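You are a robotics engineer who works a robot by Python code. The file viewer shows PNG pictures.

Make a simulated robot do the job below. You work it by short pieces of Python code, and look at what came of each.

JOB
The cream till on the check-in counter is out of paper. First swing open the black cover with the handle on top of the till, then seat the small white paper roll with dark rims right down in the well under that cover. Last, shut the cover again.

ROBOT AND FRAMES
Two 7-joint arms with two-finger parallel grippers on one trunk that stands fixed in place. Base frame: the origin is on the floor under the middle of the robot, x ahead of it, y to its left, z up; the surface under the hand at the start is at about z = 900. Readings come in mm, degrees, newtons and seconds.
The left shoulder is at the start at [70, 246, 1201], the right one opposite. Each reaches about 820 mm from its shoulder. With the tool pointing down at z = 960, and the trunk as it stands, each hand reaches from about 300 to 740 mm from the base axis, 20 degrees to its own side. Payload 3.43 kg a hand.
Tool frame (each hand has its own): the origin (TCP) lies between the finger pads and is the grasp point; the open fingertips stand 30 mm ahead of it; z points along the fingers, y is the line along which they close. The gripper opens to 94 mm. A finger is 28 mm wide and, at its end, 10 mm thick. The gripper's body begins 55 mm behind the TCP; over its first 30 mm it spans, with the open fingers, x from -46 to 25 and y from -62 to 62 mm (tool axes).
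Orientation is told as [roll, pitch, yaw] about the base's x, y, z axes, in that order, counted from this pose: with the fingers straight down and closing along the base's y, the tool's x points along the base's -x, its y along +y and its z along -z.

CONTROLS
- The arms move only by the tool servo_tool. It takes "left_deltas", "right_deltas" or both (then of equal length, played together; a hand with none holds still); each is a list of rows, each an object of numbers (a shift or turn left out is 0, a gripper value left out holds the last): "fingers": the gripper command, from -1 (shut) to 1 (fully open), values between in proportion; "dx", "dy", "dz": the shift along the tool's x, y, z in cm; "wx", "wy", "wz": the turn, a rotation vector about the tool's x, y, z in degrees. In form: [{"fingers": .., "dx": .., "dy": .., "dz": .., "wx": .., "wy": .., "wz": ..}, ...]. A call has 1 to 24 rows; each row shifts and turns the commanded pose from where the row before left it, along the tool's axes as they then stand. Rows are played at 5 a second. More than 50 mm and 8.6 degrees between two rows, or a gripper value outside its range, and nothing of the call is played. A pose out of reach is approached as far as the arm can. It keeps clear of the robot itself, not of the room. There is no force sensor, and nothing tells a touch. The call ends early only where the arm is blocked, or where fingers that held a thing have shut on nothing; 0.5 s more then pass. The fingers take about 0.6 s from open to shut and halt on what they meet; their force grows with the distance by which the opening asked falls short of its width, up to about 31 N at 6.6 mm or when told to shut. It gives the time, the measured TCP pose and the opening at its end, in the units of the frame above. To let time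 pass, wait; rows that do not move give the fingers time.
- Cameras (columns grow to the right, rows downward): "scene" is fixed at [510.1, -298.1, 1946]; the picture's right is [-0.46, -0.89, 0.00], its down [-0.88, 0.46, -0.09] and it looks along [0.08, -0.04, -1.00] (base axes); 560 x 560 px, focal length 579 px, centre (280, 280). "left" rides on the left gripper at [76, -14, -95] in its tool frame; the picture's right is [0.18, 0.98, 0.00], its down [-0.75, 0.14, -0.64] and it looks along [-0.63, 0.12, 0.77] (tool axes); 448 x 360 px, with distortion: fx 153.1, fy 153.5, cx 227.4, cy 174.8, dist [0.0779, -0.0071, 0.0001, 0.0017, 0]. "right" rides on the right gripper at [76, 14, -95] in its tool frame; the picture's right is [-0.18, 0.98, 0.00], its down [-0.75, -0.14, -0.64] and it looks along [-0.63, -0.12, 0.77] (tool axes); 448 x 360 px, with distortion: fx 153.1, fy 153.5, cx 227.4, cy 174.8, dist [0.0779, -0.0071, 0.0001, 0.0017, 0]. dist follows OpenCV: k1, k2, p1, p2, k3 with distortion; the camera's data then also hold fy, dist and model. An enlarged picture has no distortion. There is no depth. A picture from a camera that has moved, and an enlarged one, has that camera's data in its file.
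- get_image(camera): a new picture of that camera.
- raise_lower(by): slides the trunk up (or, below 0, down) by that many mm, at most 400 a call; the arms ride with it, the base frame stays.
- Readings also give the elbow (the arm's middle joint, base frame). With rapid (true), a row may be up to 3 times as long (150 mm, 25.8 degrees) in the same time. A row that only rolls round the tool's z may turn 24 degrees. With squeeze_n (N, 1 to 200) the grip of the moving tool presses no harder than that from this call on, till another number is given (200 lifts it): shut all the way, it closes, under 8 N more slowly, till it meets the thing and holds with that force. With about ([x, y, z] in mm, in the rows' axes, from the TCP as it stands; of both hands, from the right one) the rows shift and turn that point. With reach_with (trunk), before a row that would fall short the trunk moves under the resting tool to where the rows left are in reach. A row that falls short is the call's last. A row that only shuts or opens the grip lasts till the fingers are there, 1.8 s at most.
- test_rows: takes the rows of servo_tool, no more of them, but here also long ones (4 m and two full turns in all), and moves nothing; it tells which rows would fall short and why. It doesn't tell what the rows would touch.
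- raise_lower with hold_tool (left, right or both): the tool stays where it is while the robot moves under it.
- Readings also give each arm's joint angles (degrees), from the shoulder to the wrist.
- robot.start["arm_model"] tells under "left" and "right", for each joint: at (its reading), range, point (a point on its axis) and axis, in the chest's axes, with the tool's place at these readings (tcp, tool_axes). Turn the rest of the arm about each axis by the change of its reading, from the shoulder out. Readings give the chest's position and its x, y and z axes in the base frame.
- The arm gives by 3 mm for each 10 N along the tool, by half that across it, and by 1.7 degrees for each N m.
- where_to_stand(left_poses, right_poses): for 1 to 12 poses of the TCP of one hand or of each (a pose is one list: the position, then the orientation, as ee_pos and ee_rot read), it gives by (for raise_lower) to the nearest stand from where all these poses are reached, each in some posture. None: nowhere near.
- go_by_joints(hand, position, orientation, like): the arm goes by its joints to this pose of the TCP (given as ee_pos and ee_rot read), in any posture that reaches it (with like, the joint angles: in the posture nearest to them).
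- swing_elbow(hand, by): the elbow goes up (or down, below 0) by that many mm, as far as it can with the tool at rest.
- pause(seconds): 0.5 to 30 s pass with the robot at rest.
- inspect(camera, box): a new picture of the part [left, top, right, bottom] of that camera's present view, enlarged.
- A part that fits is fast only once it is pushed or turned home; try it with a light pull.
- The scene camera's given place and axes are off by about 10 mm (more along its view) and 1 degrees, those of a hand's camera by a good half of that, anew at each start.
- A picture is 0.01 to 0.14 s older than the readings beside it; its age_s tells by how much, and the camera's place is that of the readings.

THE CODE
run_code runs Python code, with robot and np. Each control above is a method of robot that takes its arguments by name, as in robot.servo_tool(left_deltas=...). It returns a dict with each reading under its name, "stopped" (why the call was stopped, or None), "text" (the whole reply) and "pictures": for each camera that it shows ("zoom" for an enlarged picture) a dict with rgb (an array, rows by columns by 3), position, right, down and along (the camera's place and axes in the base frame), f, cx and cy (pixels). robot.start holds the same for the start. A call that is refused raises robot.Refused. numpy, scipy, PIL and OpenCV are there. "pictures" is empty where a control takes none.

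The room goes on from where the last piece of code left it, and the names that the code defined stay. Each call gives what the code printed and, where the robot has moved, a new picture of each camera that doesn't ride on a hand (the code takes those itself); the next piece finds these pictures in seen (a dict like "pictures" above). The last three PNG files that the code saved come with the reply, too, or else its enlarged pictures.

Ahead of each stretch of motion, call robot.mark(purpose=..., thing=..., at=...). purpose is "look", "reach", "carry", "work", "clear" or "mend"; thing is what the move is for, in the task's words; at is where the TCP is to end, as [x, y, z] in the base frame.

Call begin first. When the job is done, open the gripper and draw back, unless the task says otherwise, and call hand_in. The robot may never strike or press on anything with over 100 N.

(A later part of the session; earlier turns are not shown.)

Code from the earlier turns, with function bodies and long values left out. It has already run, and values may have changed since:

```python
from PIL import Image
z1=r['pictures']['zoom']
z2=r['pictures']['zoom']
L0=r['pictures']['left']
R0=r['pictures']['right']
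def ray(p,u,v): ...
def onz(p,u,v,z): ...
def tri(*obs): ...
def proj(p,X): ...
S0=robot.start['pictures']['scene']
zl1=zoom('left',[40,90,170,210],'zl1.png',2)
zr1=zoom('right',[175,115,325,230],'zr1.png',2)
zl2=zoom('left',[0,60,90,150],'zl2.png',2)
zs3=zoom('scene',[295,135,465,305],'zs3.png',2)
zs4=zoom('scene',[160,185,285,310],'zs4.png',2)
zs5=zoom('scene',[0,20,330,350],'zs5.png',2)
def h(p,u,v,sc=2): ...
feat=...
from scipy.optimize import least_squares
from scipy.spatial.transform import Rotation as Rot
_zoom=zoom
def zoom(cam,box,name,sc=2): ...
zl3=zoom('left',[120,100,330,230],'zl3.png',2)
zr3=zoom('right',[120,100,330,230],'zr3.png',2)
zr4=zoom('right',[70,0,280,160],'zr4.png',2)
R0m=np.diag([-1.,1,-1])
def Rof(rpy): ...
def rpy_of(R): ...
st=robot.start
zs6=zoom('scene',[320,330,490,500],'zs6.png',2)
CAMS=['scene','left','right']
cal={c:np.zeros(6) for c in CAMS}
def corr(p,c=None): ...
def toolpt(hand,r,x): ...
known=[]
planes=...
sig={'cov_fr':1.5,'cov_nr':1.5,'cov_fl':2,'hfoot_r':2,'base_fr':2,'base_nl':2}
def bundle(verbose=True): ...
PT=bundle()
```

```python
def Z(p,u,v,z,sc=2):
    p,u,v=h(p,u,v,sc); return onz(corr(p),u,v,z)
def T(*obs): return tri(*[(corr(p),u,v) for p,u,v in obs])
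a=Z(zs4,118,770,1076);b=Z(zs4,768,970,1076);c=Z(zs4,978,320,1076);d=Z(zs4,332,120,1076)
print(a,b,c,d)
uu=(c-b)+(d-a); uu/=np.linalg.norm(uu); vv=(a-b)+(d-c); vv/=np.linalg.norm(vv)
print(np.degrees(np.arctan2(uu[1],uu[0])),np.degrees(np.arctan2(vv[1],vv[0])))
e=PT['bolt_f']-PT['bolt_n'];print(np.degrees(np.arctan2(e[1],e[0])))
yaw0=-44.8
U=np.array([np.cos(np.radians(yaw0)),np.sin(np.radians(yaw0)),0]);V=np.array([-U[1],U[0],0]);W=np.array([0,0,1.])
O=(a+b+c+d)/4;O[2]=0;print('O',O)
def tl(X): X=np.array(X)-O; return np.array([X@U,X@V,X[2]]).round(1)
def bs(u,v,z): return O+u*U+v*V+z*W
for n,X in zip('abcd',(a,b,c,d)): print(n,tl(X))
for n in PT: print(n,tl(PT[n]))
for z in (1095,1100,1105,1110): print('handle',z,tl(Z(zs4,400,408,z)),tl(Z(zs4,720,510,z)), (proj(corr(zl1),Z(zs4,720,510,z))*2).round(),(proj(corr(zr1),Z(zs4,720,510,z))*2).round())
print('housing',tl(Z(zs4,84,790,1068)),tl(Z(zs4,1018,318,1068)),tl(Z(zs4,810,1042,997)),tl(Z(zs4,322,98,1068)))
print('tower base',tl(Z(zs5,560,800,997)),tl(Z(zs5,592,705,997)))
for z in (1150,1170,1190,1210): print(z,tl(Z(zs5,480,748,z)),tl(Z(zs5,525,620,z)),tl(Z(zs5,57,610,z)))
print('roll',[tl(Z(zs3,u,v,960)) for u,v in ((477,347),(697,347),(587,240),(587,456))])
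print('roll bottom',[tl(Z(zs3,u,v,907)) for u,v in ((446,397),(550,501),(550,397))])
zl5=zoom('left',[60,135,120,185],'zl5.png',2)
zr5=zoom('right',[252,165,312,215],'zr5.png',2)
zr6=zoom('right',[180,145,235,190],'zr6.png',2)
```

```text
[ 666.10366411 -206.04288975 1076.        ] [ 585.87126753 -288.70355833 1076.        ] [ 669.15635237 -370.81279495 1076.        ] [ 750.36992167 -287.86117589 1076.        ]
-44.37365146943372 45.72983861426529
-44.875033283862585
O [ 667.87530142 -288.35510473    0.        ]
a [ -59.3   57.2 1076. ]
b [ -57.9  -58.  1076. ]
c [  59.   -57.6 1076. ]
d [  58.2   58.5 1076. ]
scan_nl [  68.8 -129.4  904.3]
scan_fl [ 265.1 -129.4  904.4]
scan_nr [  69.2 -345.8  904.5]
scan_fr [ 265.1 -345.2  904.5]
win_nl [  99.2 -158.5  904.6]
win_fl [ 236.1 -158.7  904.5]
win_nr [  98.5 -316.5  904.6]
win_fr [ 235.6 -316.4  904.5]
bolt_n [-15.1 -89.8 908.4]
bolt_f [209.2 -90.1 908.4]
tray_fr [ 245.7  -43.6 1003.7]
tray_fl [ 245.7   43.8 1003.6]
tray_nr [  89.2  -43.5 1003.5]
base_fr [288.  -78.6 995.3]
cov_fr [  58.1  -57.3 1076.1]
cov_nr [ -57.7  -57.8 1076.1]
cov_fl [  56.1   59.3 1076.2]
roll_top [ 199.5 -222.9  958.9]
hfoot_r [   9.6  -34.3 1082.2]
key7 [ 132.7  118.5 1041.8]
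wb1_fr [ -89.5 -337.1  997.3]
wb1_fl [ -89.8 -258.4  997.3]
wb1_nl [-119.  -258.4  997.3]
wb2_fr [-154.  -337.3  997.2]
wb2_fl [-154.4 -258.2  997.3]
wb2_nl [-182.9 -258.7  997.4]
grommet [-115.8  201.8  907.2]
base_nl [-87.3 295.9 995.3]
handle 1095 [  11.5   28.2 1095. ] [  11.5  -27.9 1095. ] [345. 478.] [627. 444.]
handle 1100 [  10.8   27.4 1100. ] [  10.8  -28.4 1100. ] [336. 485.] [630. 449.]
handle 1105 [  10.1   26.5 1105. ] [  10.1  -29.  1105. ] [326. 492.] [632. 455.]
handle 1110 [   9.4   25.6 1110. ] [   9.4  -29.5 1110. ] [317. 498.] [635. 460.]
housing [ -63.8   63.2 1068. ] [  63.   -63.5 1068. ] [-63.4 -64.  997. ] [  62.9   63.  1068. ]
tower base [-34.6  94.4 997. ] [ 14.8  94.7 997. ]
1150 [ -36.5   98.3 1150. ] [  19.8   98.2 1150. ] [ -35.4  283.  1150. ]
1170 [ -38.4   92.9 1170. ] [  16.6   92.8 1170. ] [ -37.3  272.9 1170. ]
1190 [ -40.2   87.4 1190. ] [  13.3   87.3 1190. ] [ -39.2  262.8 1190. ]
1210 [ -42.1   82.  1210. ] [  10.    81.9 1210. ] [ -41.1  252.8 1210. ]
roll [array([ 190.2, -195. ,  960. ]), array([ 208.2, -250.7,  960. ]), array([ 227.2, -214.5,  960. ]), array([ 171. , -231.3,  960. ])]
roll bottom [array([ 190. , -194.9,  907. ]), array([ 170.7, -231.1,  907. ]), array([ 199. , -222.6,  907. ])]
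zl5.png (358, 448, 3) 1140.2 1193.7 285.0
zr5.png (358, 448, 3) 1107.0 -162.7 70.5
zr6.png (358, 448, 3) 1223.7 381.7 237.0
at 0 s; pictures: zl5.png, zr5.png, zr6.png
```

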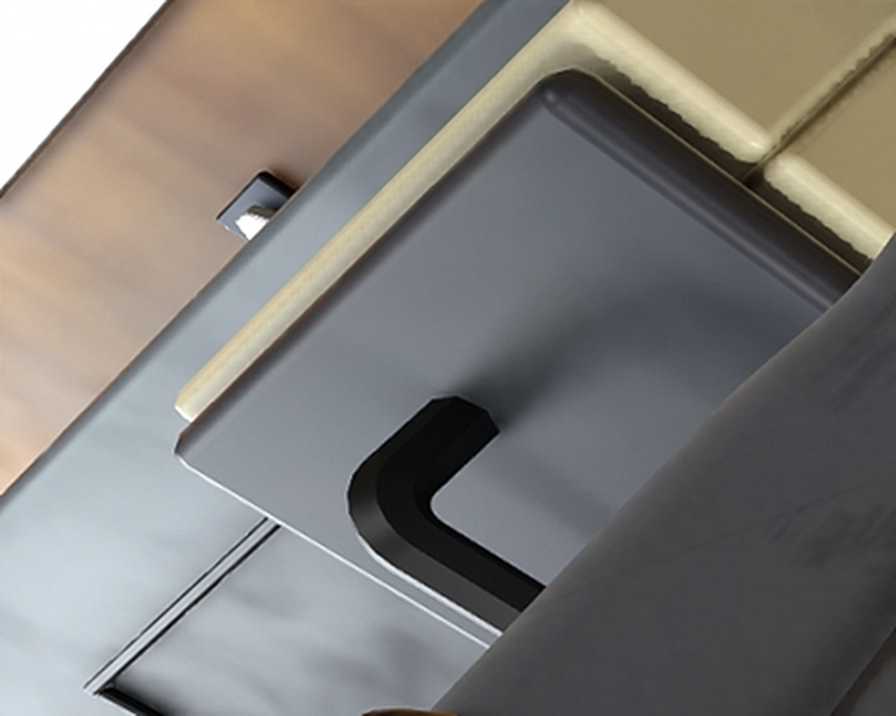

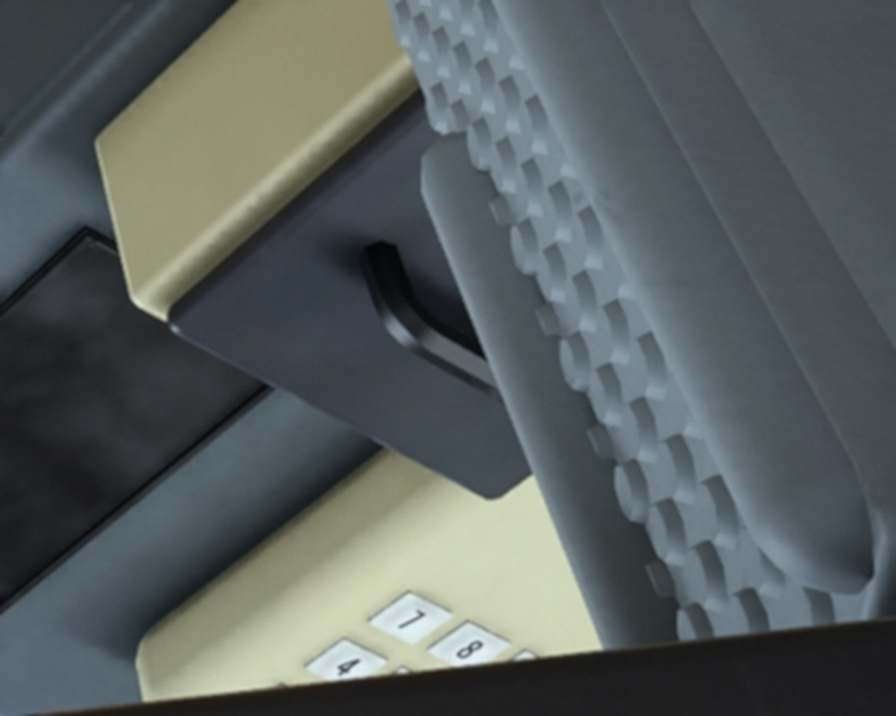

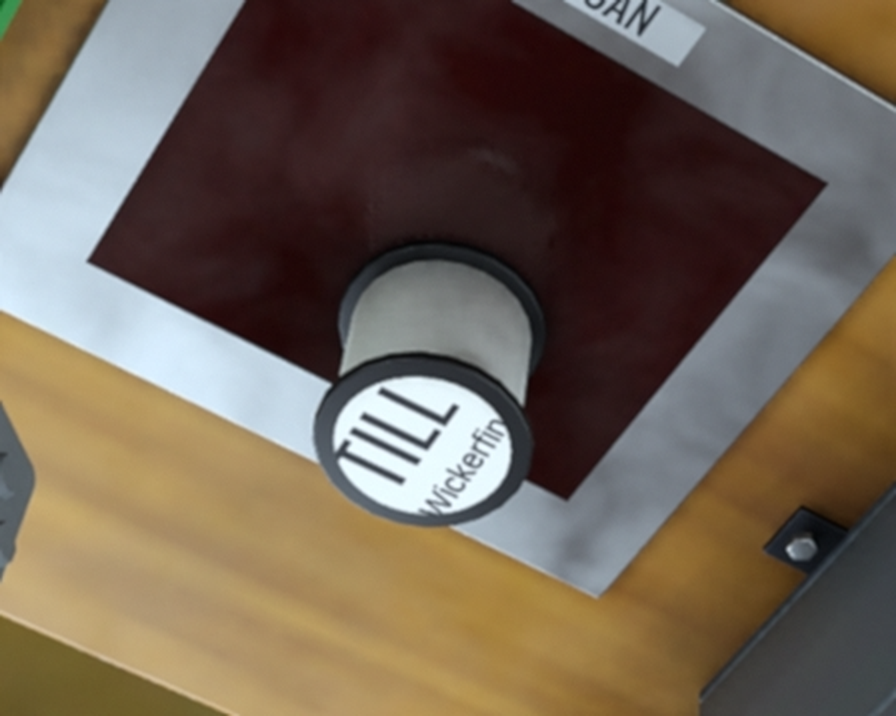

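```python
from PIL import ImageDraw
def overlay(p,lines,name,sc=2,frame=bs):
    q=corr(p); im=Image.fromarray(p['rgb']); im=im.resize((im.width*sc,im.height*sc),Image.LANCZOS); dr=ImageDraw.Draw(im)
    for col,L in lines:
        pts=[tuple((proj(q,frame(*x))+0.5)*sc-0.5) for x in L]
        dr.line(pts,fill=col,width=1)
    im.save(name)
def sq(a,z,b=None):
    b=a if b is None else b
    return [(-a,-b,z),(a,-b,z),(a,b,z),(-a,b,z),(-a,-b,z)]
def onplane(p,u,v,n,val,sc=2):
    p,u,v=h(p,u,v,sc);o,d=ray(corr(p),u,v); t=(val-(o-O)@n)/(d@n); return tl(o+t*d)
print('handle edges L',[onplane(zl5,u,v,U,10.5) for u,v in ((520,610),(400,520),(460,420),(349,497))])
print('handle edges R',[onplane(zr5,u,v,U,10.5) for u,v in ((490,375),(420,342),(380,255))])
print('housing corner fr top',tl(T(h(zl5,176,405),h(zr5,135,302),h(zs4,1016,318))[0]))
print('housing corner nr top',tl(T(h(zl5,578,12),h(zs4,800,1008))[0]))
print('housing groove',tl(T(h(zl5,772,148),h(zs4,626,955))[0]))
print('foot',tl(T(h(zl5,460,420),h(zr5,380,255),h(zs4,760,550))[0]))
lines=[('red',sq(58,1078)),('orange',sq(58,1071)),('cyan',sq(63,1068)),('lime',[(10.5,-35,1078),(10.5,-35,1104),(10.5,35,1104),(10.5,35,1078)])]
overlay(zl5,lines,'o1.png');overlay(zr5,lines,'o2.png');overlay(zs4,lines,'o3.png')
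```

```text
handle edges L [array([  10.5,  -10.2, 1103.2]), array([  10.5,  -29.8, 1100.7]), array([  10.5,  -34.1, 1079.8]), array([  10.5,  -36.5, 1102. ])]
handle edges R [array([  10.5,   -4.1, 1103.2]), array([  10.5,  -28.9, 1106. ]), array([  10.5,  -32.2, 1077.7])]
housing corner fr top [  63.1  -62.7 1066.2]
housing corner nr top [ -61.6  -62.9 1066.7]
housing groove [ -62.2  -33.1 1065.8]
foot [   9.2  -34.5 1080.6]
at 0 s; pictures: o1.png, o2.png, o3.png
```

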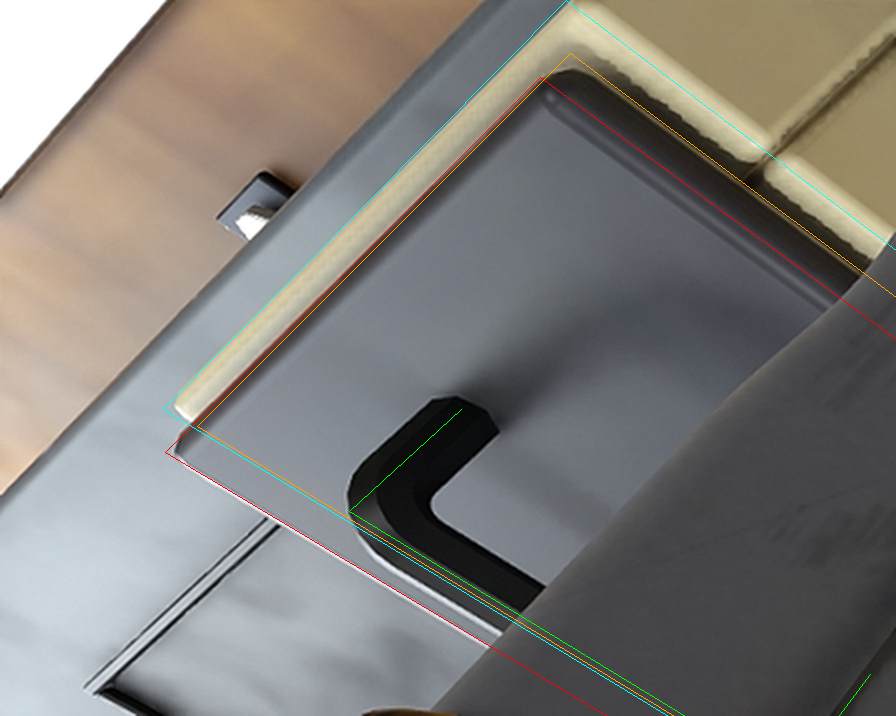

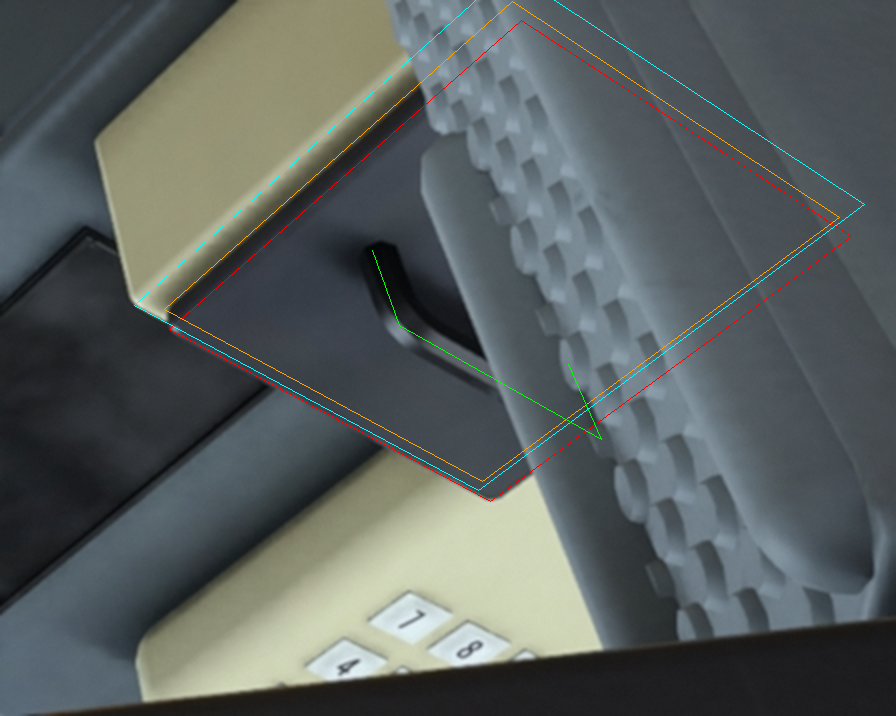

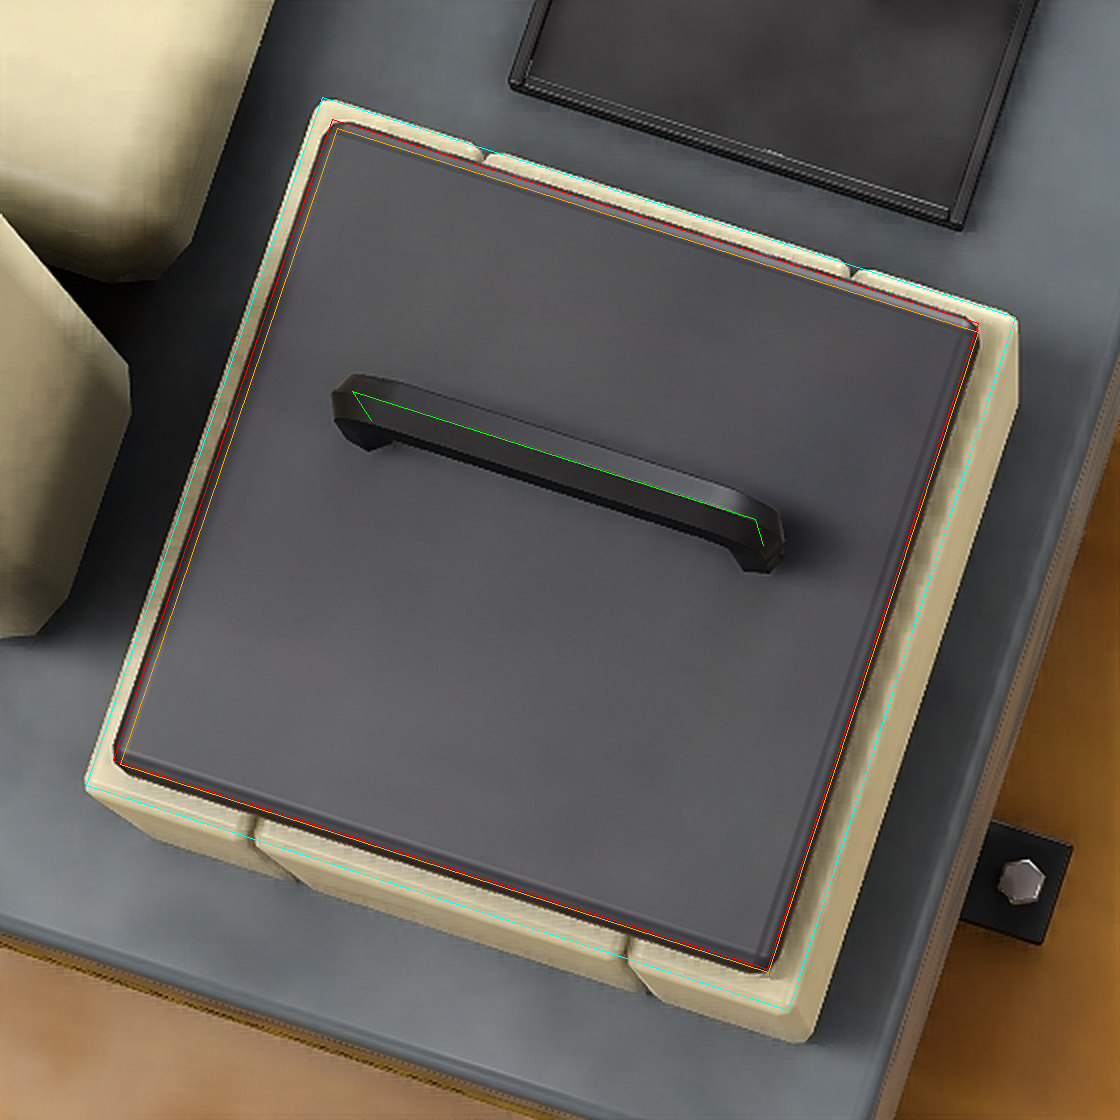

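```python
cur={'left':(np.array(st['left_ee_pos']),Rof(st['left_ee_rot'])),'right':(np.array(st['right_ee_pos']),Rof(st['right_ee_rot']))}
def rv(axis,deg): return Rot.from_rotvec(np.array(axis,float)/np.linalg.norm(axis)*np.radians(deg)).as_matrix()
def rows_from(P0,R0_,poses):
    rows=[];P,R=P0,R0_
    for q in poses:
        d=R.T@(q[0]-P)/10; w=Rot.from_matrix(R.T@q[1]).as_rotvec(degrees=True)
        row=dict(dx=float(d[0]),dy=float(d[1]),dz=float(d[2]),wx=float(w[0]),wy=float(w[1]),wz=float(w[2]))
        if len(q)>2 and q[2] is not None: row['fingers']=float(q[2])
        rows.append(row);P,R=q[0],q[1]
    return rows
def lin(A,B,n=None,step=35,astep=7):
    w=Rot.from_matrix(A[1].T@B[1]).as_rotvec()
    if n is None: n=int(max(1,np.ceil(np.linalg.norm(B[0]-A[0])/step),np.ceil(np.degrees(np.linalg.norm(w))/astep)))
    return [(A[0]+(B[0]-A[0])*t,A[1]@Rot.from_rotvec(w*t).as_matrix()) for t in np.arange(1,n+1)/n]
hinge=np.array([-58,1072.]);bar=np.array([10.3,1104.])
def barpos(th,v=0):
    H=bs(hinge[0],v,hinge[1]); return H+rv(V,-th)@(bs(bar[0],v,bar[1])-H)
def hpose(th,tt,al,d=10,v=0,back=0):
    R=np.stack([-V,-U,-W],1)
    R=rv(V,-tt)@rv(U,al)@R
    return barpos(th,v)-R[:,2]*(30-d+back),R
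print(hpose(0,0,30)[1][:,2]@V, hpose(90,90,0)[1][:,2]@U, tl(barpos(105)))
AM=st['arm_model']['right']
def fk(q,chest=np.array([-1.1,-0.4,1199.9]),AM=AM):
    R=np.eye(3);t=np.zeros(3);pts=[];axs=[]
    for i in range(7):
        p=np.array(AM['point'][i]);a=np.array(AM['axis'][i])
        pts.append(R@p+t+chest);axs.append(R@a)
        Ri=rv(a,q[i]-AM['at'][i]);ti=p-Ri@p
        t=R@ti+t;R=R@Ri
    return R@np.array(AM['tcp'])+t+chest,R@np.array(AM['tool_axes']).T,pts,axs
for al in (0,20,40):
    ps=lin(cur['right'],hpose(0,0,al,back=50),n=8)+[hpose(0,0,al)]+[hpose(th,th*0.8,al) for th in np.linspace(0,110,15)[1:]]
    r=robot.test_rows(right_deltas=rows_from(*cur['right'],ps))
    print(al,r['text'])
print(r.keys())
```

```text
0.5 0.9999999999999999 [-106.6   -0.  1129.7]
0 right hand would fall short: row 18, 19, 20, 21, 22, 23 (row 18: the arm would meet the other arm; short by 8.0 mm and 5.0 degrees; another posture of the arm reaches the last pose; with reach_with the robot looks for a place from which the rows are in reach)
20 right hand would fall short: row 17, 18, 19, 20, 21, 22, 23 (row 17: the arm would meet the robot's body; short by 4.0 mm and 2.0 degrees; another posture of the arm reaches the last pose; with reach_with the robot looks for a place from which the rows are in reach)
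40 right hand would fall short: row 2, 3, 4, 5, 6, 7, 8, 9, 11, 12, 13, 14, 15, 16, 17, 18, 19, 20, 21, 22, 23 (row 2: joint 1, 5 at its end (1 is at the shoulder); short by 44.0 mm and 7.0 degrees; another posture of the arm reaches the last pose; with reach_with the robot looks for a place from which the rows are in reach)
dict_keys(['stopped', 'text', 'right hand would fall short', 'pictures'])
at 0 s; pictures: scene
```

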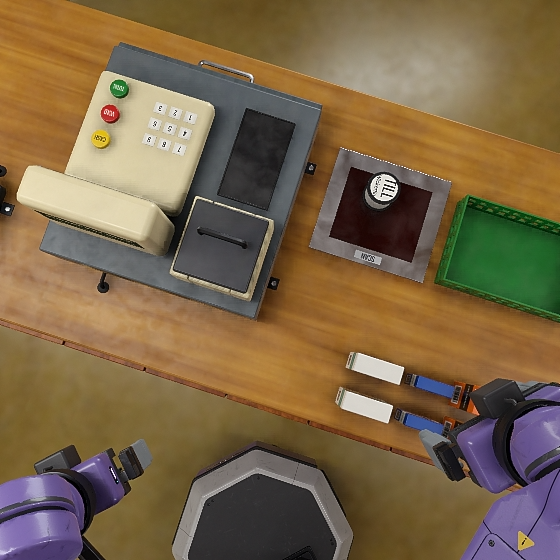

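```python
lim=np.array(AM['range'])
CH=np.array([-1.1,-0.4,1199.9])
def elbow(q,ch=CH): return fk(q,ch)[2][3]
def swivel(q,ch=CH):
    _,_,pts,_=fk(q,ch);S,E,Wr=pts[1],pts[3],pts[5]
    n=(Wr-S)/np.linalg.norm(Wr-S);up=W-n*(W@n);up/=np.linalg.norm(up);out=np.cross(n,up)
    return np.degrees(np.arctan2((E-S)@out,(E-S)@up))
def ik(P,R,q0,sw=None,ch=CH,bounded=False):
    def res(q):
        p,r,_,_=fk(q,ch)
        e=[(p-P),Rot.from_matrix(r.T@R).as_rotvec(degrees=True)*3]
        if sw is not None: e.append([((swivel(q,ch)-sw+180)%360-180)*0.5])
        else: e.append((q-q0)*0.003)
        return np.concatenate(e)
    s_=least_squares(res,np.clip(q0,lim[:,0]+.01,lim[:,1]-.01) if bounded else q0,bounds=(lim[:,0],lim[:,1]) if bounded else (-np.inf,np.inf),max_nfev=60)
    return s_.x,np.linalg.norm(s_.fun[:6])
def wrap(q): return (q+180)%360-180
def margin(q): q=wrap(q); return np.minimum(q-lim[:,0],lim[:,1]-q).min()
q0=np.array(st['right_joint angles']);print(swivel(q0), np.linalg.norm(fk(q0)[2][3]-fk(q0)[2][1]),np.linalg.norm(fk(q0)[2][3]-fk(q0)[2][5]))
np.set_printoptions(suppress=True,linewidth=200)
for al in (20,40):
  for sw in (40,80,120):
    q=q0.copy()
    ps=lin(cur['right'],hpose(0,10,al,back=50),n=6)
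    for i,p_ in enumerate(ps): q,e=ik(*p_,q,sw=swivel(q0)+(sw-swivel(q0))*(i+1)/6)
    print('al',al,'sw',sw)
    for th in np.linspace(0,108,7):
        q,e=ik(*hpose(th,10+th*0.7,al),q,sw=sw); print('  ',th,q.round(),round(e,1),round(margin(q)),elbow(q).round(),fk(q)[2][5].round())
```

```text
-31.721983395769193 291.0790393751556 335.7583791145305
al 20 sw 40
   0.0 [134.  29.  28.  70. 126.  63. 127.] 0.0 36 [ 275. -376. 1360.] [ 600. -322. 1298.]
   18.0 [142.  30.  27.  84. 110.  53. 145.] 0.0 27 [ 250. -379. 1386.] [ 561. -284. 1306.]
   36.0 [147.  30.  28.  96.  86.  51. 166.] 0.0 6 [ 232. -381. 1400.] [ 521. -244. 1299.]
   54.0 [148.  30.  30. 106.  61.  57. 184.] 0.0 -4 [ 225. -380. 1406.] [ 482. -206. 1279.]
   72.0 [147.  29.  32. 115.  38.  70. 194.] 0.0 6 [ 233. -374. 1404.] [ 448. -171. 1244.]
   90.0 [141.  27.  35. 120.  17.  88. 196.] 0.0 8 [ 254. -361. 1393.] [ 419. -143. 1198.]
   108.0 [133.  22.  35. 122.  -4. 108. 192.] 0.0 4 [ 285. -341. 1370.] [ 400. -124. 1142.]
al 20 sw 80
   0.0 [110.  45.  74.  70.  78.  85. 132.] 0.0 40 [ 283. -430. 1271.] [ 600. -322. 1298.]
   18.0 [114.  48.  74.  84.  64.  82. 144.] 0.0 28 [ 268. -444. 1278.] [ 561. -284. 1306.]
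   36.0 [115.  51.  74.  96.  47.  84. 153.] 0.0 19 [ 259. -452. 1279.] [ 521. -244. 1299.]
   54.0 [113.  52.  76. 106.  28.  90. 159.] 0.0 13 [ 258. -455. 1272.] [ 482. -206. 1279.]
   72.0 [109.  51.  76. 115.   8. 100. 161.] 0.0 11 [ 265. -453. 1260.] [ 448. -171. 1244.]
   90.0 [104.  48.  75. 120. -14. 112. 159.] 0.0 13 [ 278. -444. 1243.] [ 419. -143. 1198.]
   108.0 [ 98.  45.  72. 122. -38. 124. 153.] 0.0 19 [ 292. -432. 1221.] [ 400. -124. 1142.]
al 20 sw 120
   0.0 [ 78.  40. 128.  70.  31. 113. 118.] 0.0 19 [ 304. -415. 1169.] [ 600. -322. 1298.]
   18.0 [ 74.  42. 131.  84.  20. 113. 122.] 0.0 16 [ 295. -424. 1157.] [ 561. -284. 1306.]
   36.0 [ 70.  43. 133.  96.   6. 115. 124.] 0.0 14 [ 289. -427. 1140.] [ 521. -244. 1299.]
   54.0 [ 64.  42. 134. 106. -10. 118. 124.] 0.0 13 [ 284. -425. 1120.] [ 482. -206. 1279.]
   72.0 [ 59.  41. 133. 115. -28. 120. 123.] 0.0 14 [ 278. -420. 1097.] [ 448. -171. 1244.]
   90.0 [ 53.  40. 129. 120. -45. 119. 123.] 0.0 18 [ 269. -416. 1073.] [ 419. -143. 1198.]
   108.0 [ 48.  40. 123. 122. -61. 115. 125.] 0.0 22 [ 256. -413. 1051.] [ 400. -124. 1142.]
al 40 sw 40
   0.0 [140.  36.  19.  82. 155.  38. 113.] 0.0 9 [ 243. -411. 1365.] [ 560. -372. 1262.]
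   18.0 [148.  36.  17.  93. 137.  25. 132.] 0.0 22 [ 220. -411. 1387.] [ 527. -339. 1272.]
   36.0 [153.  36.  17. 104.  91.  19. 174.] 0.0 -2 [ 202. -411. 1400.] [ 492. -304. 1269.]
   54.0 [156.  36.  18. 114.  44.  28. 209.] 0.0 14 [ 193. -410. 1406.] [ 457. -269. 1254.]
   72.0 [154.  36.  20. 122.  18.  45. 218.] 0.0 16 [ 198. -408. 1405.] [ 426. -238. 1226.]
   90.0 [149.  34.  22. 127.  -1.  65. 215.] 0.0 17 [ 217. -401. 1397.] [ 400. -212. 1187.]
   108.0 [141.  32.  24. 129. -18.  86. 207.] 0.0 15 [ 249. -390. 1378.] [ 381. -194. 1139.]
al 40 sw 80
   0.0 [112.  57.  69.  82.  96.  58. 135.] 0.0 37 [ 240. -474. 1259.] [ 560. -372. 1262.]
   18.0 [117.  60.  67.  93.  79.  53. 147.] 0.0 25 [ 224. -484. 1267.] [ 527. -339. 1272.]
   36.0 [120.  62.  66. 104.  59.  53. 159.] 0.0 13 [ 213. -490. 1268.] [ 492. -304. 1269.]
   54.0 [119.  64.  66. 114.  36.  58. 169.] 0.0 3 [ 208. -494. 1264.] [ 457. -269. 1254.]
   72.0 [115.  64.  67. 122.  14.  66. 174.] 0.0 -2 [ 211. -495. 1254.] [ 426. -238. 1226.]
   90.0 [109.  63.  67. 127.  -8.  76. 174.] 0.0 -2 [ 221. -491. 1241.] [ 400. -212. 1187.]
   108.0 [102.  60.  66. 129. -30.  87. 171.] 0.0 1 [ 235. -484. 1223.] [ 381. -194. 1139.]
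al 40 sw 120
   0.0 [ 66.  51. 136.  82.  53.  87. 127.] 0.0 11 [ 260. -457. 1138.] [ 560. -372. 1262.]
   18.0 [ 62.  52. 139.  93.  42.  86. 131.] 0.0 8 [ 249. -464. 1130.] [ 527. -339. 1272.]
   36.0 [ 57.  53. 143. 104.  29.  85. 133.] 0.0 4 [ 240. -467. 1118.] [ 492. -304. 1269.]
   54.0 [ 52.  53. 145. 114.  14.  86. 135.] 0.0 2 [ 232. -467. 1102.] [ 457. -269. 1254.]
   72.0 [ 46.  52. 145. 122.  -2.  85. 135.] 0.0 2 [ 223. -464. 1083.] [ 426. -238. 1226.]
   90.0 [ 39.  51. 142. 127. -19.  83. 136.] 0.0 5 [ 211. -461. 1064.] [ 400. -212. 1187.]
   108.0 [ 33.  51. 138. 129. -37.  79. 139.] 0.0 9 [ 197. -459. 1047.] [ 381. -194. 1139.]
at 0 s; pictures: none, as the robot has not moved
```

```python
print('orange top',T(h(zs6,1003,545),h(zr4,482,225)),T(h(zs6,1058,372),h(zr4,441,308)))
al=33
q=q0.copy()
pre=hpose(0,5,al,back=60)
ps=lin(cur['right'],pre,n=6)
for i,p_ in enumerate(ps): q,e=ik(*p_,q,sw=swivel(q0)+(95-swivel(q0))*(i+1)/6)
qpre=q.copy();print(qpre.round(),pre[0].round(1),rpy_of(pre[1]).round(1))
for t in np.linspace(0,1,11):
    p,r,pts,_=fk(q0+(qpre-q0)*t); print(round(t,1),p.round(),tl(p),r[:,2].round(2),'elb',pts[3].round(),'wr',pts[5].round())
for th in np.linspace(0,110,12):
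    q,e=ik(*hpose(th,5+th*0.72,al),q,sw=95); print('  ',th,q.round(),round(e,1),round(margin(q)),elbow(q).round(),fk(q)[2][5].round())
q,e=ik(*hpose(110,84,al,back=35),q,sw=95); print(q.round(),elbow(q).round(),fk(q)[2][5].round())
rollc=PT['roll_top']
def rpose(C,yaw,tilt,d,back=0):
    R=Rof([0,-tilt,yaw]); return np.array(C)-R[:,2]*(30-d+back),R
for tilt in (15,20,25,30,40):
    for dz in (0,60,150):
        P_,R_=rpose(rollc+[0,0,dz],-30,tilt,20)
        print(tilt,dz,np.linalg.norm(P_-190*R_[:,2]-fk(q0)[2][1]).round(),end=' | ')
    print()
```

```text
orange top (array([ 260.5, -518.6, 1026.3]), [2.1, 2.1]) (array([ 290.7, -551.4, 1028.2]), [0.3, 0.3])
[104.  57.  92.  78.  79.  86. 129.] [ 640.3 -322.4 1170.8] [ -6.  -32.9  48.4]
0.0 [ 337. -440. 1385.] [-127.8 -340.2 1384.6] [ 0.  0. -1.] elb [ 148. -182. 1472.] wr [ 337. -440. 1575.]
0.1 [ 386. -435. 1301.] [ -97.3 -302.6 1301.1] [-0.27  0.01 -0.96] elb [ 185. -215. 1465.] wr [ 437. -436. 1484.]
0.2 [ 420. -416. 1222.] [ -85.8 -264.9 1222.2] [-0.45 -0.03 -0.89] elb [ 219. -247. 1449.] wr [ 506. -410. 1392.]
0.3 [ 446. -385. 1153.] [ -89.  -225.1 1152.7] [-0.54 -0.09 -0.84] elb [ 247. -277. 1428.] wr [ 548. -369. 1312.]
0.4 [ 467. -346. 1097.] [-101.7 -182.3 1097.4] [-0.54 -0.12 -0.83] elb [ 269. -307. 1403.] wr [ 570. -322. 1256.]
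0.5 [ 488. -303. 1061.] [-117.4 -136.8 1060.7] [-0.48 -0.11 -0.87] elb [ 283. -336. 1375.] wr [ 579. -281. 1226.]
0.6 [ 513. -263. 1046.] [-128.   -91.5 1045.5] [-0.37 -0.04 -0.93] elb [ 291. -365. 1346.] wr [ 583. -256. 1222.]
0.7 [ 543. -237. 1052.] [-125.1  -51.5 1052.4] [-0.22  0.08 -0.97] elb [ 291. -394. 1317.] wr [ 585. -252. 1237.]
0.8 [ 578. -234. 1079.] [-102.3  -24.4 1078.8] [-0.03  0.21 -0.98] elb [ 283. -422. 1290.] wr [ 584. -274. 1264.]
0.9 [ 614. -261. 1120.] [ -57.6  -19.1 1120. ] [ 0.19  0.31 -0.93] elb [ 268. -449. 1265.] wr [ 577. -321. 1297.]
1.0 [ 640. -322. 1171.] [   4.5  -43.6 1170.8] [ 0.44  0.33 -0.84] elb [ 245. -474. 1244.] wr [ 558. -386. 1330.]
   0.0 [ 95.  53.  95.  74.  77.  80. 131.] 0.0 41 [ 266. -459. 1222.] [ 584. -366. 1279.]
   10.0 [ 96.  55.  95.  82.  70.  78. 136.] 0.0 36 [ 257. -467. 1224.] [ 563. -346. 1287.]
   20.0 [ 96.  57.  96.  89.  62.  77. 141.] 0.0 31 [ 249. -474. 1224.] [ 542. -325. 1292.]
   30.0 [ 96.  59.  97.  96.  54.  76. 145.] 0.0 27 [ 243. -479. 1222.] [ 521. -304. 1291.]
   40.0 [ 95.  60.  98. 102.  44.  77. 149.] 0.0 23 [ 239. -482. 1218.] [ 499. -282. 1287.]
   50.0 [ 93.  61. 100. 108.  34.  79. 152.] 0.0 20 [ 236. -484. 1213.] [ 478. -261. 1278.]
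   60.0 [ 90.  61. 101. 113.  23.  82. 154.] 0.0 18 [ 235. -485. 1206.] [ 458. -241. 1265.]
   70.0 [ 87.  61. 101. 118.  12.  85. 155.] 0.0 17 [ 236. -485. 1197.] [ 438. -222. 1247.]
   80.0 [ 84.  60. 101. 122.   0.  89. 156.] 0.0 16 [ 238. -483. 1188.] [ 421. -205. 1226.]
   90.0 [ 81.  59. 100. 125. -12.  93. 155.] 0.0 17 [ 240. -481. 1178.] [ 406. -190. 1201.]
   100.0 [ 78.  58.  98. 127. -24.  96. 155.] 0.0 17 [ 243. -477. 1167.] [ 394. -177. 1173.]
   110.0 [ 75.  57.  95. 128. -37.  99. 153.] 0.0 16 [ 246. -473. 1156.] [ 384. -168. 1143.]
[ 76.  58.  93. 135. -40. 106. 150.] [ 240. -478. 1158.] [ 350. -161. 1147.]
15 0 626.0 | 15 60 624.0 | 15 150 632.0 | 
20 0 610.0 | 20 60 607.0 | 20 150 615.0 | 
25 0 594.0 | 25 60 591.0 | 25 150 598.0 | 
30 0 580.0 | 30 60 576.0 | 30 150 582.0 | 
40 0 554.0 | 40 60 548.0 | 40 150 551.0 |
at 0 s; pictures: none, as the robot has not moved
```

```python
def jpath(qa,qb,n=10): return [fk(qa+(qb-qa)*t) for t in np.linspace(0,1,n+1)]
def plen(F): return sum(np.linalg.norm(F[i+1][0]-F[i][0]) for i in range(len(F)-1))
def alen(F): return sum(np.linalg.norm(Rot.from_matrix(F[i+1][1].T@F[i][1]).as_rotvec(degrees=True)) for i in range(len(F)-1))
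print('straight',np.linalg.norm(pre[0]-cur['right'][0]))
for sw in (10,30,50,70,95):
    q,e=ik(*pre,qpre,sw=sw);F=jpath(q0,q);print(sw,q.round(),plen(F).round(),alen(F).round(),min(f[0][2] for f in F).round())
from scipy.optimize import minimize
qpre,_=ik(*pre,qpre,sw=90)
def cost(qm):
    F=jpath(q0,qm,5)+jpath(qm,qpre,5)[1:]
    return plen(F)+1.0*alen(F)
s_=minimize(cost,ik(*ps[2],(q0+qpre)/2,sw=30)[0],method='L-BFGS-B',bounds=[(a+4,b-4) for a,b in lim],options=dict(maxiter=25))
qm=s_.x;print(qm.round(),s_.fun,swivel(qm))
F=jpath(q0,qm,6)+jpath(qm,qpre,6)[1:];print(plen(F),alen(F))
for p,r,pts,_ in F: print(p.round(),tl(p),r[:,2].round(2),'elb',pts[3].round(),'wr',pts[5].round())
```

```text
straight 388.1063649539108
10 [148.  15.  -6.  77. 186.  58.  91.] 411.0 67.0 1171.0
30 [148.  29.   9.  77. 160.  56. 107.] 437.0 74.0 1159.0
50 [143.  41.  27.  77. 133.  60. 120.] 472.0 85.0 1133.0
70 [131.  52.  51.  77. 108.  70. 128.] 528.0 103.0 1097.0
95 [104.  57.  92.  78.  79.  86. 129.] 675.0 138.0 1046.0
[166.  38.   7.  69. 113. 126. 111.] 524.255970122235 45.63753754468808
437.3340521792471 88.05425606362412
[ 337. -440. 1385.] [-127.8 -340.2 1384.6] [ 0.  0. -1.] elb [ 148. -182. 1472.] wr [ 337. -440. 1575.]
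[ 364. -447. 1346.] [-103.8 -327.  1345.7] [-0.12  0.07 -0.99] elb [ 155. -225. 1477.] wr [ 386. -461. 1534.]
[ 389. -447. 1314.] [ -86.5 -308.9 1314.3] [-0.2   0.12 -0.97] elb [ 159. -267. 1476.] wr [ 426. -470. 1499.]
[ 413. -441. 1293.] [ -73.8 -287.7 1292.6] [-0.23  0.16 -0.96] elb [ 161. -309. 1469.] wr [ 456. -470. 1475.]
[ 435. -432. 1282.] [ -63.7 -266.4 1282.4] [-0.21  0.19 -0.96] elb [ 161. -348. 1457.] wr [ 475. -468. 1465.]
[ 454. -427. 1284.] [ -54.1 -248.5 1284.1] [-0.15  0.23 -0.96] elb [ 158. -386. 1439.] wr [ 482. -469. 1467.]
[ 469. -427. 1297.] [ -42.9 -238.4 1296.8] [-0.04  0.28 -0.96] elb [ 153. -420. 1418.] wr [ 478. -481. 1479.]
[ 507. -399. 1255.] [ -36.1 -191.5 1254.7] [-0.05  0.22 -0.97] elb [ 184. -428. 1396.] wr [ 517. -441. 1440.]
[ 540. -371. 1219.] [ -32.7 -148.7 1219. ] [-0.01  0.2  -0.98] elb [ 208. -436. 1371.] wr [ 541. -410. 1405.]
[ 569. -346. 1192.] [ -30.  -110.7 1192. ] [ 0.07  0.22 -0.97] elb [ 226. -445. 1343.] wr [ 555. -387. 1377.]
[ 595. -327. 1175.] [ -24.7  -79.1 1175. ] [ 0.17  0.25 -0.95] elb [ 238. -454. 1314.] wr [ 561. -375. 1356.]
[ 619. -318. 1168.] [ -13.9  -56.  1168.1] [ 0.3   0.3  -0.91] elb [ 243. -464. 1286.] wr [ 562. -375. 1340.]
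[ 640. -322. 1171.] [   4.5  -43.6 1170.8] [ 0.44  0.33 -0.84] elb [ 241. -474. 1258.] wr [ 558. -386. 1330.]
at 0 s; pictures: none, as the robot has not moved
```

```python
pre=hpose(0,5,al,back=70)
qpre,_=ik(*pre,qpre,sw=90)
A_,B_=cur['right'][0],pre[0]
def cost(qm):
    F=jpath(q0,qm,5)+jpath(qm,qpre,5)[1:]
    n=(B_-A_)/np.linalg.norm(B_-A_)
    dev=np.array([np.linalg.norm(np.cross(f[0]-A_,n)) for f in F])
    return plen(F)+1.0*alen(F)+0.002*(dev**2).sum()
s_=minimize(cost,qm,method='L-BFGS-B',bounds=[(a+8,b-8) for a,b in lim],options=dict(maxiter=30))
qm=s_.x;print(qm.round())
F=jpath(q0,qm,6)+jpath(qm,qpre,6)[1:];print(plen(F),min(f[0][2] for f in F))
assert min(f[0][2] for f in F)>1160
def show(r,hand='right'):
    print('t',r['time_s'],'stop',r['stopped'],'pos',r[hand+'_ee_pos'],tl(r[hand+'_ee_pos']),'rot',r[hand+'_ee_rot'],'gap',r[hand+'_finger_gap'],'q',r[hand+'_joint angles'],'elb',r[hand+'_elbow'],'chest',r['chest position'])
def meas(r,hand='right'): return np.array(r[hand+'_ee_pos']),Rof(r[hand+'_ee_rot'])
robot.mark(purpose='reach',thing='handle of the black cover',at=hpose(0,5,al)[0].round().tolist())
pm,Rm,_,_=fk(qm)
r=robot.go_by_joints(hand='right',position=pm.tolist(),orientation=rpy_of(Rm).tolist(),like=qm.tolist());show(r);print(r['text'])
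qn=np.array(r['right_joint angles'])
F=jpath(qn,qpre,10);print(min(f[0][2] for f in F))
if min(f[0][2] for f in F)>1155 and not r['stopped']:
    r=robot.go_by_joints(hand='right',position=pre[0].tolist(),orientation=rpy_of(pre[1]).tolist(),like=qpre.tolist());show(r)
last=r
def img(cam,name,sc=2):
    p=robot.get_image(camera=cam)['pictures'][cam];p['cam']=cam
    im=Image.fromarray(p['rgb']);im.resize((im.width*sc,im.height*sc),Image.LANCZOS).save(name);return p
R1=img('right','r1.png')
```

```text
[162.  34.  11.  65. 110. 130. 111.]
432.8548642080306 1174.7676047007064
t 2.6 stop None pos [482.0, -405.7, 1311.8] [ -49.2 -214.2 1311.8] rot [13.8, -0.5, 19.6] gap 94.3 q [162.4, 34.8, 12.1, 66.1, 109.1, 130.3, 111.4] elb [170.5, -407.5, 1420.1] chest [-0.9, -0.3, 1200.2]
time_s: 2.6
left_ee_pos: [459.5, -47.5, 1280.7]
left_ee_rot: [-0.1, 0.0, 0.0]
left_finger_gap: 94.2
left_joint angles: [146.2, -2.6, 57.6, 65.8, 10.2, -112.6, 89.0]
left_elbow: [241.5, 208.5, 1429.1]
right_ee_pos: [482.0, -405.7, 1311.8]
right_ee_rot: [13.8, -0.5, 19.6]
right_finger_gap: 94.3
right_joint angles: [162.4, 34.8, 12.1, 66.1, 109.1, 130.3, 111.4]
right_elbow: [170.5, -407.5, 1420.1]
trunk travel left (down, up): [-781.0, 59.0]
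chest position: [-0.9, -0.3, 1200.2]
chest axes: [[1.0, 0.0, -0.0003], [0.0, 1.0, 0.0], [0.0003, 0.0, 1.0]]
1176.0187127841623
t 4.9 stop None pos [636.3, -326.1, 1178.4] [   4.2  -49.  1178.4] rot [-5.9, -32.9, 48.2] gap 94.3 q [112.5, 57.9, 80.4, 78.4, 85.8, 82.7, 129.5] elb [239.5, -475.6, 1263.9] chest [-1.1, -0.6, 1199.4]
at 5 s; pictures: scene, r1.png
```

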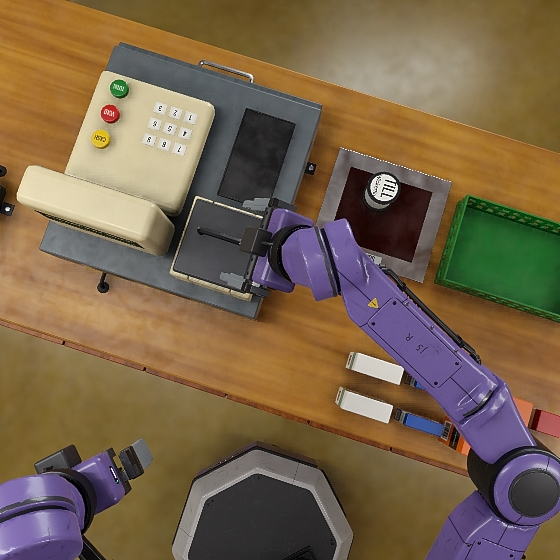

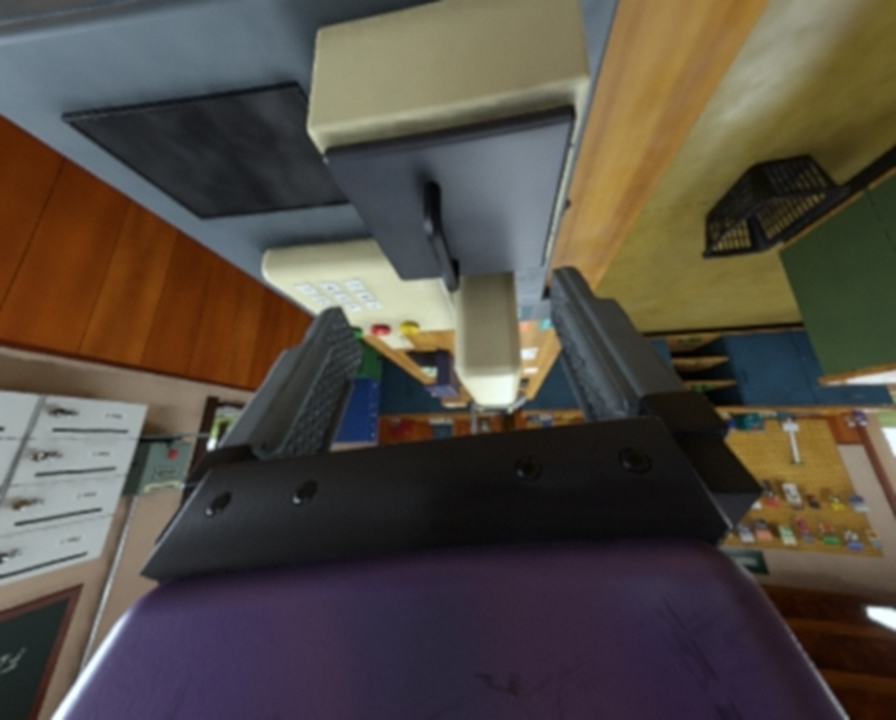

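```python
za=zoom('right',[140,30,300,160],'za.png')
overlay(za,lines,'o1.png')
zb=zoom('right',[20,20,230,180],'zb.png')
```

```text
za.png (358, 448, 3) 437.4 244.4 394.9
zb.png (358, 448, 3) 357.4 441.8 342.5
at 5 s; pictures: za.png, o1.png, zb.png
```

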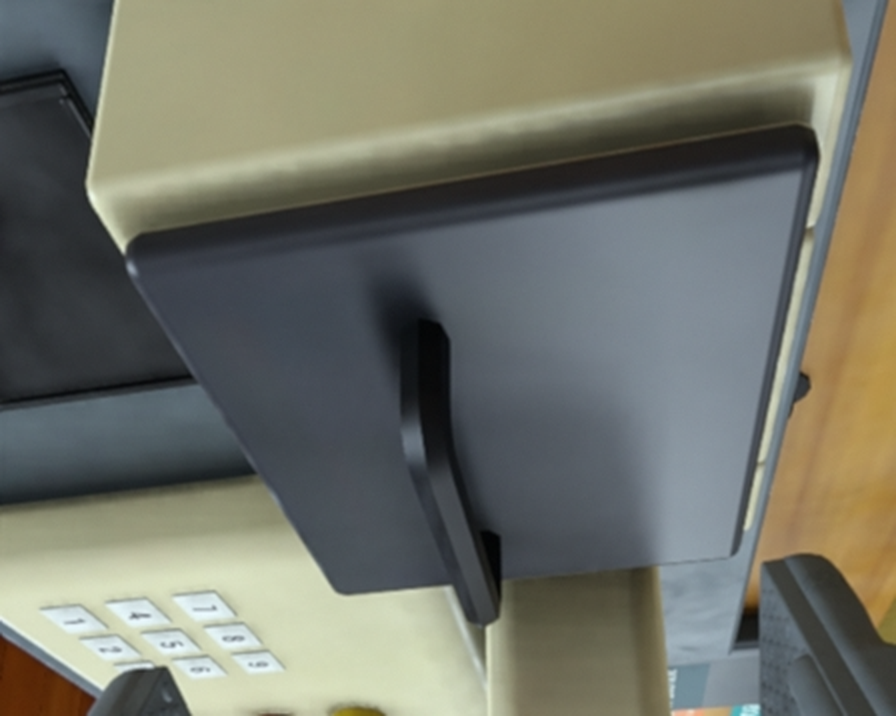

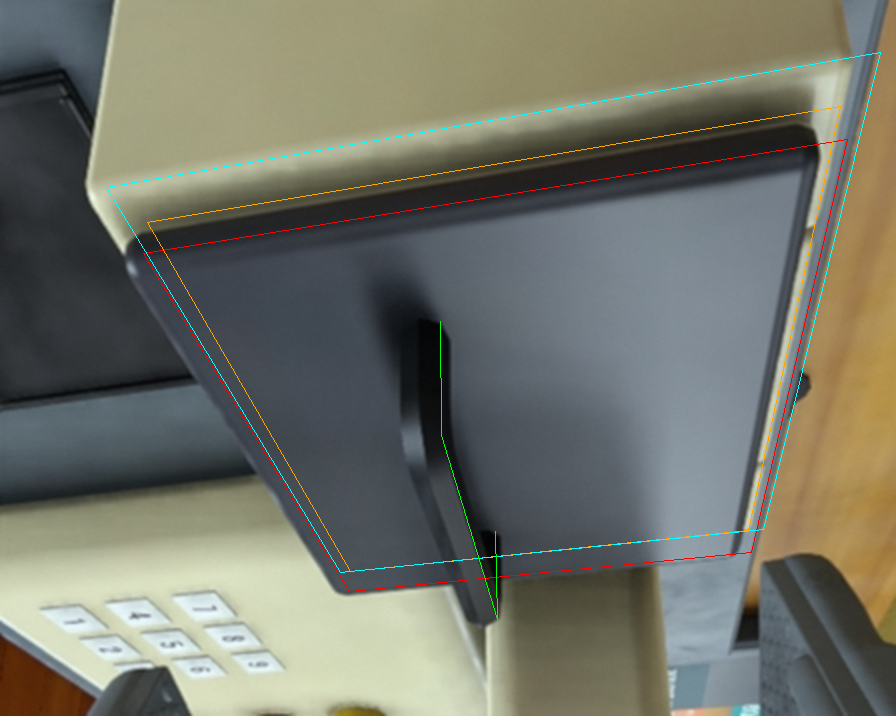

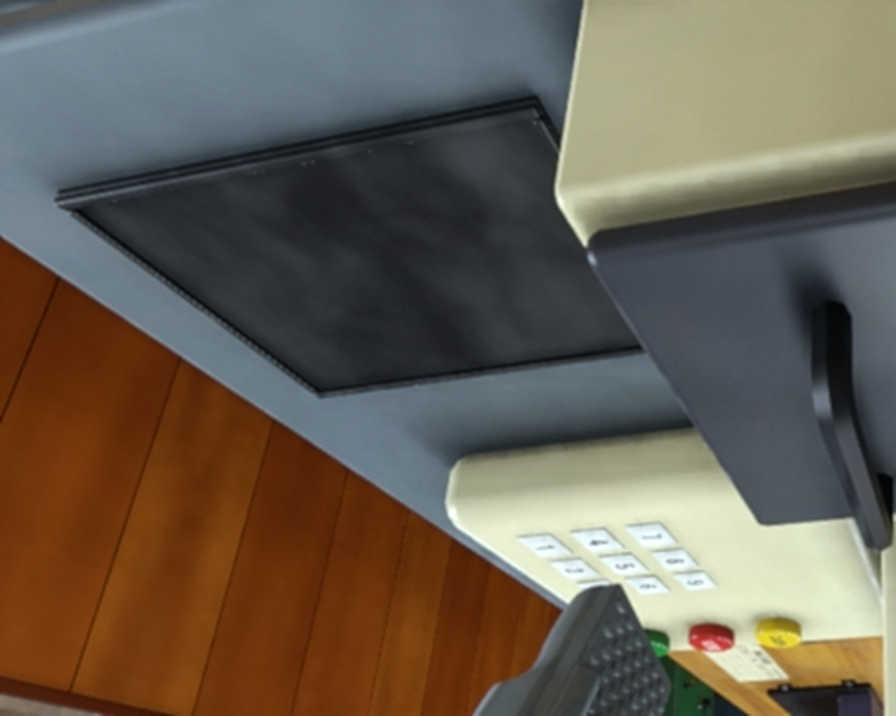

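```python
feat['tray_fr'].append(h(zb,57,204));feat['tray_fl'].append(h(zb,320,398));feat['tray_nr'].append(h(zb,537,106))
feat['key7']=[h(zs5,608,439),h(zr5,411,618),h(za,204,606)]
feat['key4']=[h(zs5,627,386),h(zr5,347,664),h(za,138,612)]
feat['key1']=[h(zs5,646,331),h(za,74,618)]
feat['key9']=[h(zs5,506,406),h(za,257,661)]
feat['cov_fr']=[h(zs4,974,322),h(zl5,178,452),h(zr5,173,325),h(za,131,266)]
feat['cov_fl']=[h(zs4,334,124),h(zr5,493,498),h(za,338,594)]
feat['cov_nr']=[h(zs4,766,960),h(zl5,548,93),h(za,811,160)]
feat['cov_nl']=[h(zs4,118,760),h(za,736,555)];sig['cov_nl']=1.5
feat['groove_r']=[h(zl5,772,148),h(zs4,626,955),h(za,814,228)]
feat['groove_l']=[h(zs4,250,838),h(za,763,462)]
feat['hous_fr']=[h(zl5,176,405),h(zr5,135,302),h(zs4,1016,318),h(za,90,186)]
feat['hous_nr']=[h(zl5,578,12),h(zs4,800,1008),h(za,843,60)];sig['hous_nr']=1.5
del feat['hfoot_r']
planes[3]=['cov_fr','cov_fl'];planes+= [['cov_nr','cov_nl'],['groove_r','groove_l'],['hous_fr','hous_nr']]
PT=bundle(False)
for n in PT: print(n,tl(PT[n]),tri(*[(corr(p),u,v) for p,u,v in feat[n]])[1])
```

```text
scene [ 0.55  8.47 -8.85  1.01  0.47 -0.24]
left [ 1.52 -0.47  5.25 -0.72 -0.17  0.57]
right [ 2.55 -3.89  0.22  0.23 -0.07  0.32]
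cost 28.51125373816425 362
scan_nl [  73.4 -127.6  902.6] [0.7, 0.7, 0.6]
scan_fl [ 271.6 -128.2  902.7] [0.8, 0.7, 0.8]
scan_nr [  72.6 -345.2  902.8] [0.1, 0.1]
scan_fr [ 270.1 -345.7  902.8] [0.2, 0.2]
win_nl [ 103.9 -157.   902.9] [0.9, 0.7, 0.9]
win_fl [ 242.1 -157.6  902.9] [0.1, 0.4, 0.4]
win_nr [ 102.2 -315.9  902.9] [0.1, 0.1]
win_fr [ 240.5 -316.4  902.8] [0.6, 0.6]
bolt_n [-11.  -87.5 906.8] [0.8, 0.7, 0.1]
bolt_f [215.3 -88.4 906.8] [1.0, 1.3, 0.4]
tray_fr [ 251.2  -42.2 1004.2] [0.3, 0.5, 1.2, 0.4]
tray_fl [ 251.9   45.8 1004.1] [0.1, 0.6, 0.6]
tray_nr [  93.4  -41.9 1003.9] [0.3, 0.6, 0.7]
base_fr [294.1 -77.7 994.9] [2.6, 0.9, 2.5]
cov_fr [  61.4  -55.7 1076.9] [0.6, 0.5, 0.6, 0.4]
cov_nr [ -53.6  -55.1 1077.7] [0.2, 0.2, 0.3]
cov_fl [  62.    60.5 1077. ] [0.1, 0.5, 0.6]
roll_top [ 204.3 -222.4  957.7] [0.2, 0.2]
key7 [ 138.6  121.9 1040.5] [0.3, 0.5, 0.6]
wb1_fr [ -87.4 -336.   995.4] [0.2, 0.3, 0.4]
wb1_fl [ -87.3 -256.9  995.5] [0.5, 0.5, 0.3]
wb1_nl [-116.7 -256.8  995.4] [0.5, 0.7, 0.3]
wb2_fr [-152.2 -335.9  995.4] [0.2, 0.2]
wb2_fl [-152.2 -256.5  995.5] [0.8, 0.7, 0.0]
wb2_nl [-180.9 -256.9  995.5] [0.4, 0.1, 0.3]
grommet [-110.7  207.   904.7] [0.5, 0.9, 0.6]
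base_nl [-82.5 301.1 995. ] [0.1, 0.1]
key4 [ 166.3  121.5 1040.6] [0.4, 0.7, 0.7]
key1 [ 195.   121.8 1039.5] [0.0, 0.0]
key9 [ 139.5  173.8 1039.7] [0.3, 0.3]
cov_nl [ -54.    60.3 1077.7] [0.1, 0.1]
groove_r [ -59.5  -31.3 1065.6] [0.3, 0.4, 0.3]
groove_l [ -59.4   36.7 1065.6] [0.1, 0.1]
hous_fr [  66.9  -61.5 1065.7] [0.1, 0.6, 0.3, 0.6]
hous_nr [ -58.6  -61.1 1065.8] [1.0, 1.3, 0.3]
at 5 s; pictures: none, as the robot has not moved
```

```python
O=bs(4,2.5,0)
yaw0=-45.0
U=np.array([np.cos(np.radians(yaw0)),np.sin(np.radians(yaw0)),0]);V=np.array([-U[1],U[0],0])
print(O)
lines=[('red',sq(58.5,1079)),('orange',sq(58.5,1071)),('cyan',sq(63.5,1067)),('lime',[(10.5,-34,1079),(10.5,-34,1105),(10.5,34,1105),(10.5,34,1079)])]
overlay(za,lines,'o1.png');overlay(zl5,lines,'o2.png')
hinge=np.array([-57,1073.]);bar=np.array([10.3,1105.])
cur['right']=meas(last)
def TT(th): return 5+0.72*th
ps=lin(cur['right'],hpose(0,5,al),n=3)+[hpose(th,TT(th),al) for th in np.linspace(0,110,15)[1:]]+[hpose(110,TT(110),al,back=35)]
print(robot.test_rows(right_deltas=rows_from(*cur['right'],ps))['text'])
```

```text
[ 672.47516989 -289.39971473    0.        ]
every row is in reach
at 5 s; pictures: scene, o1.png, o2.png
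```

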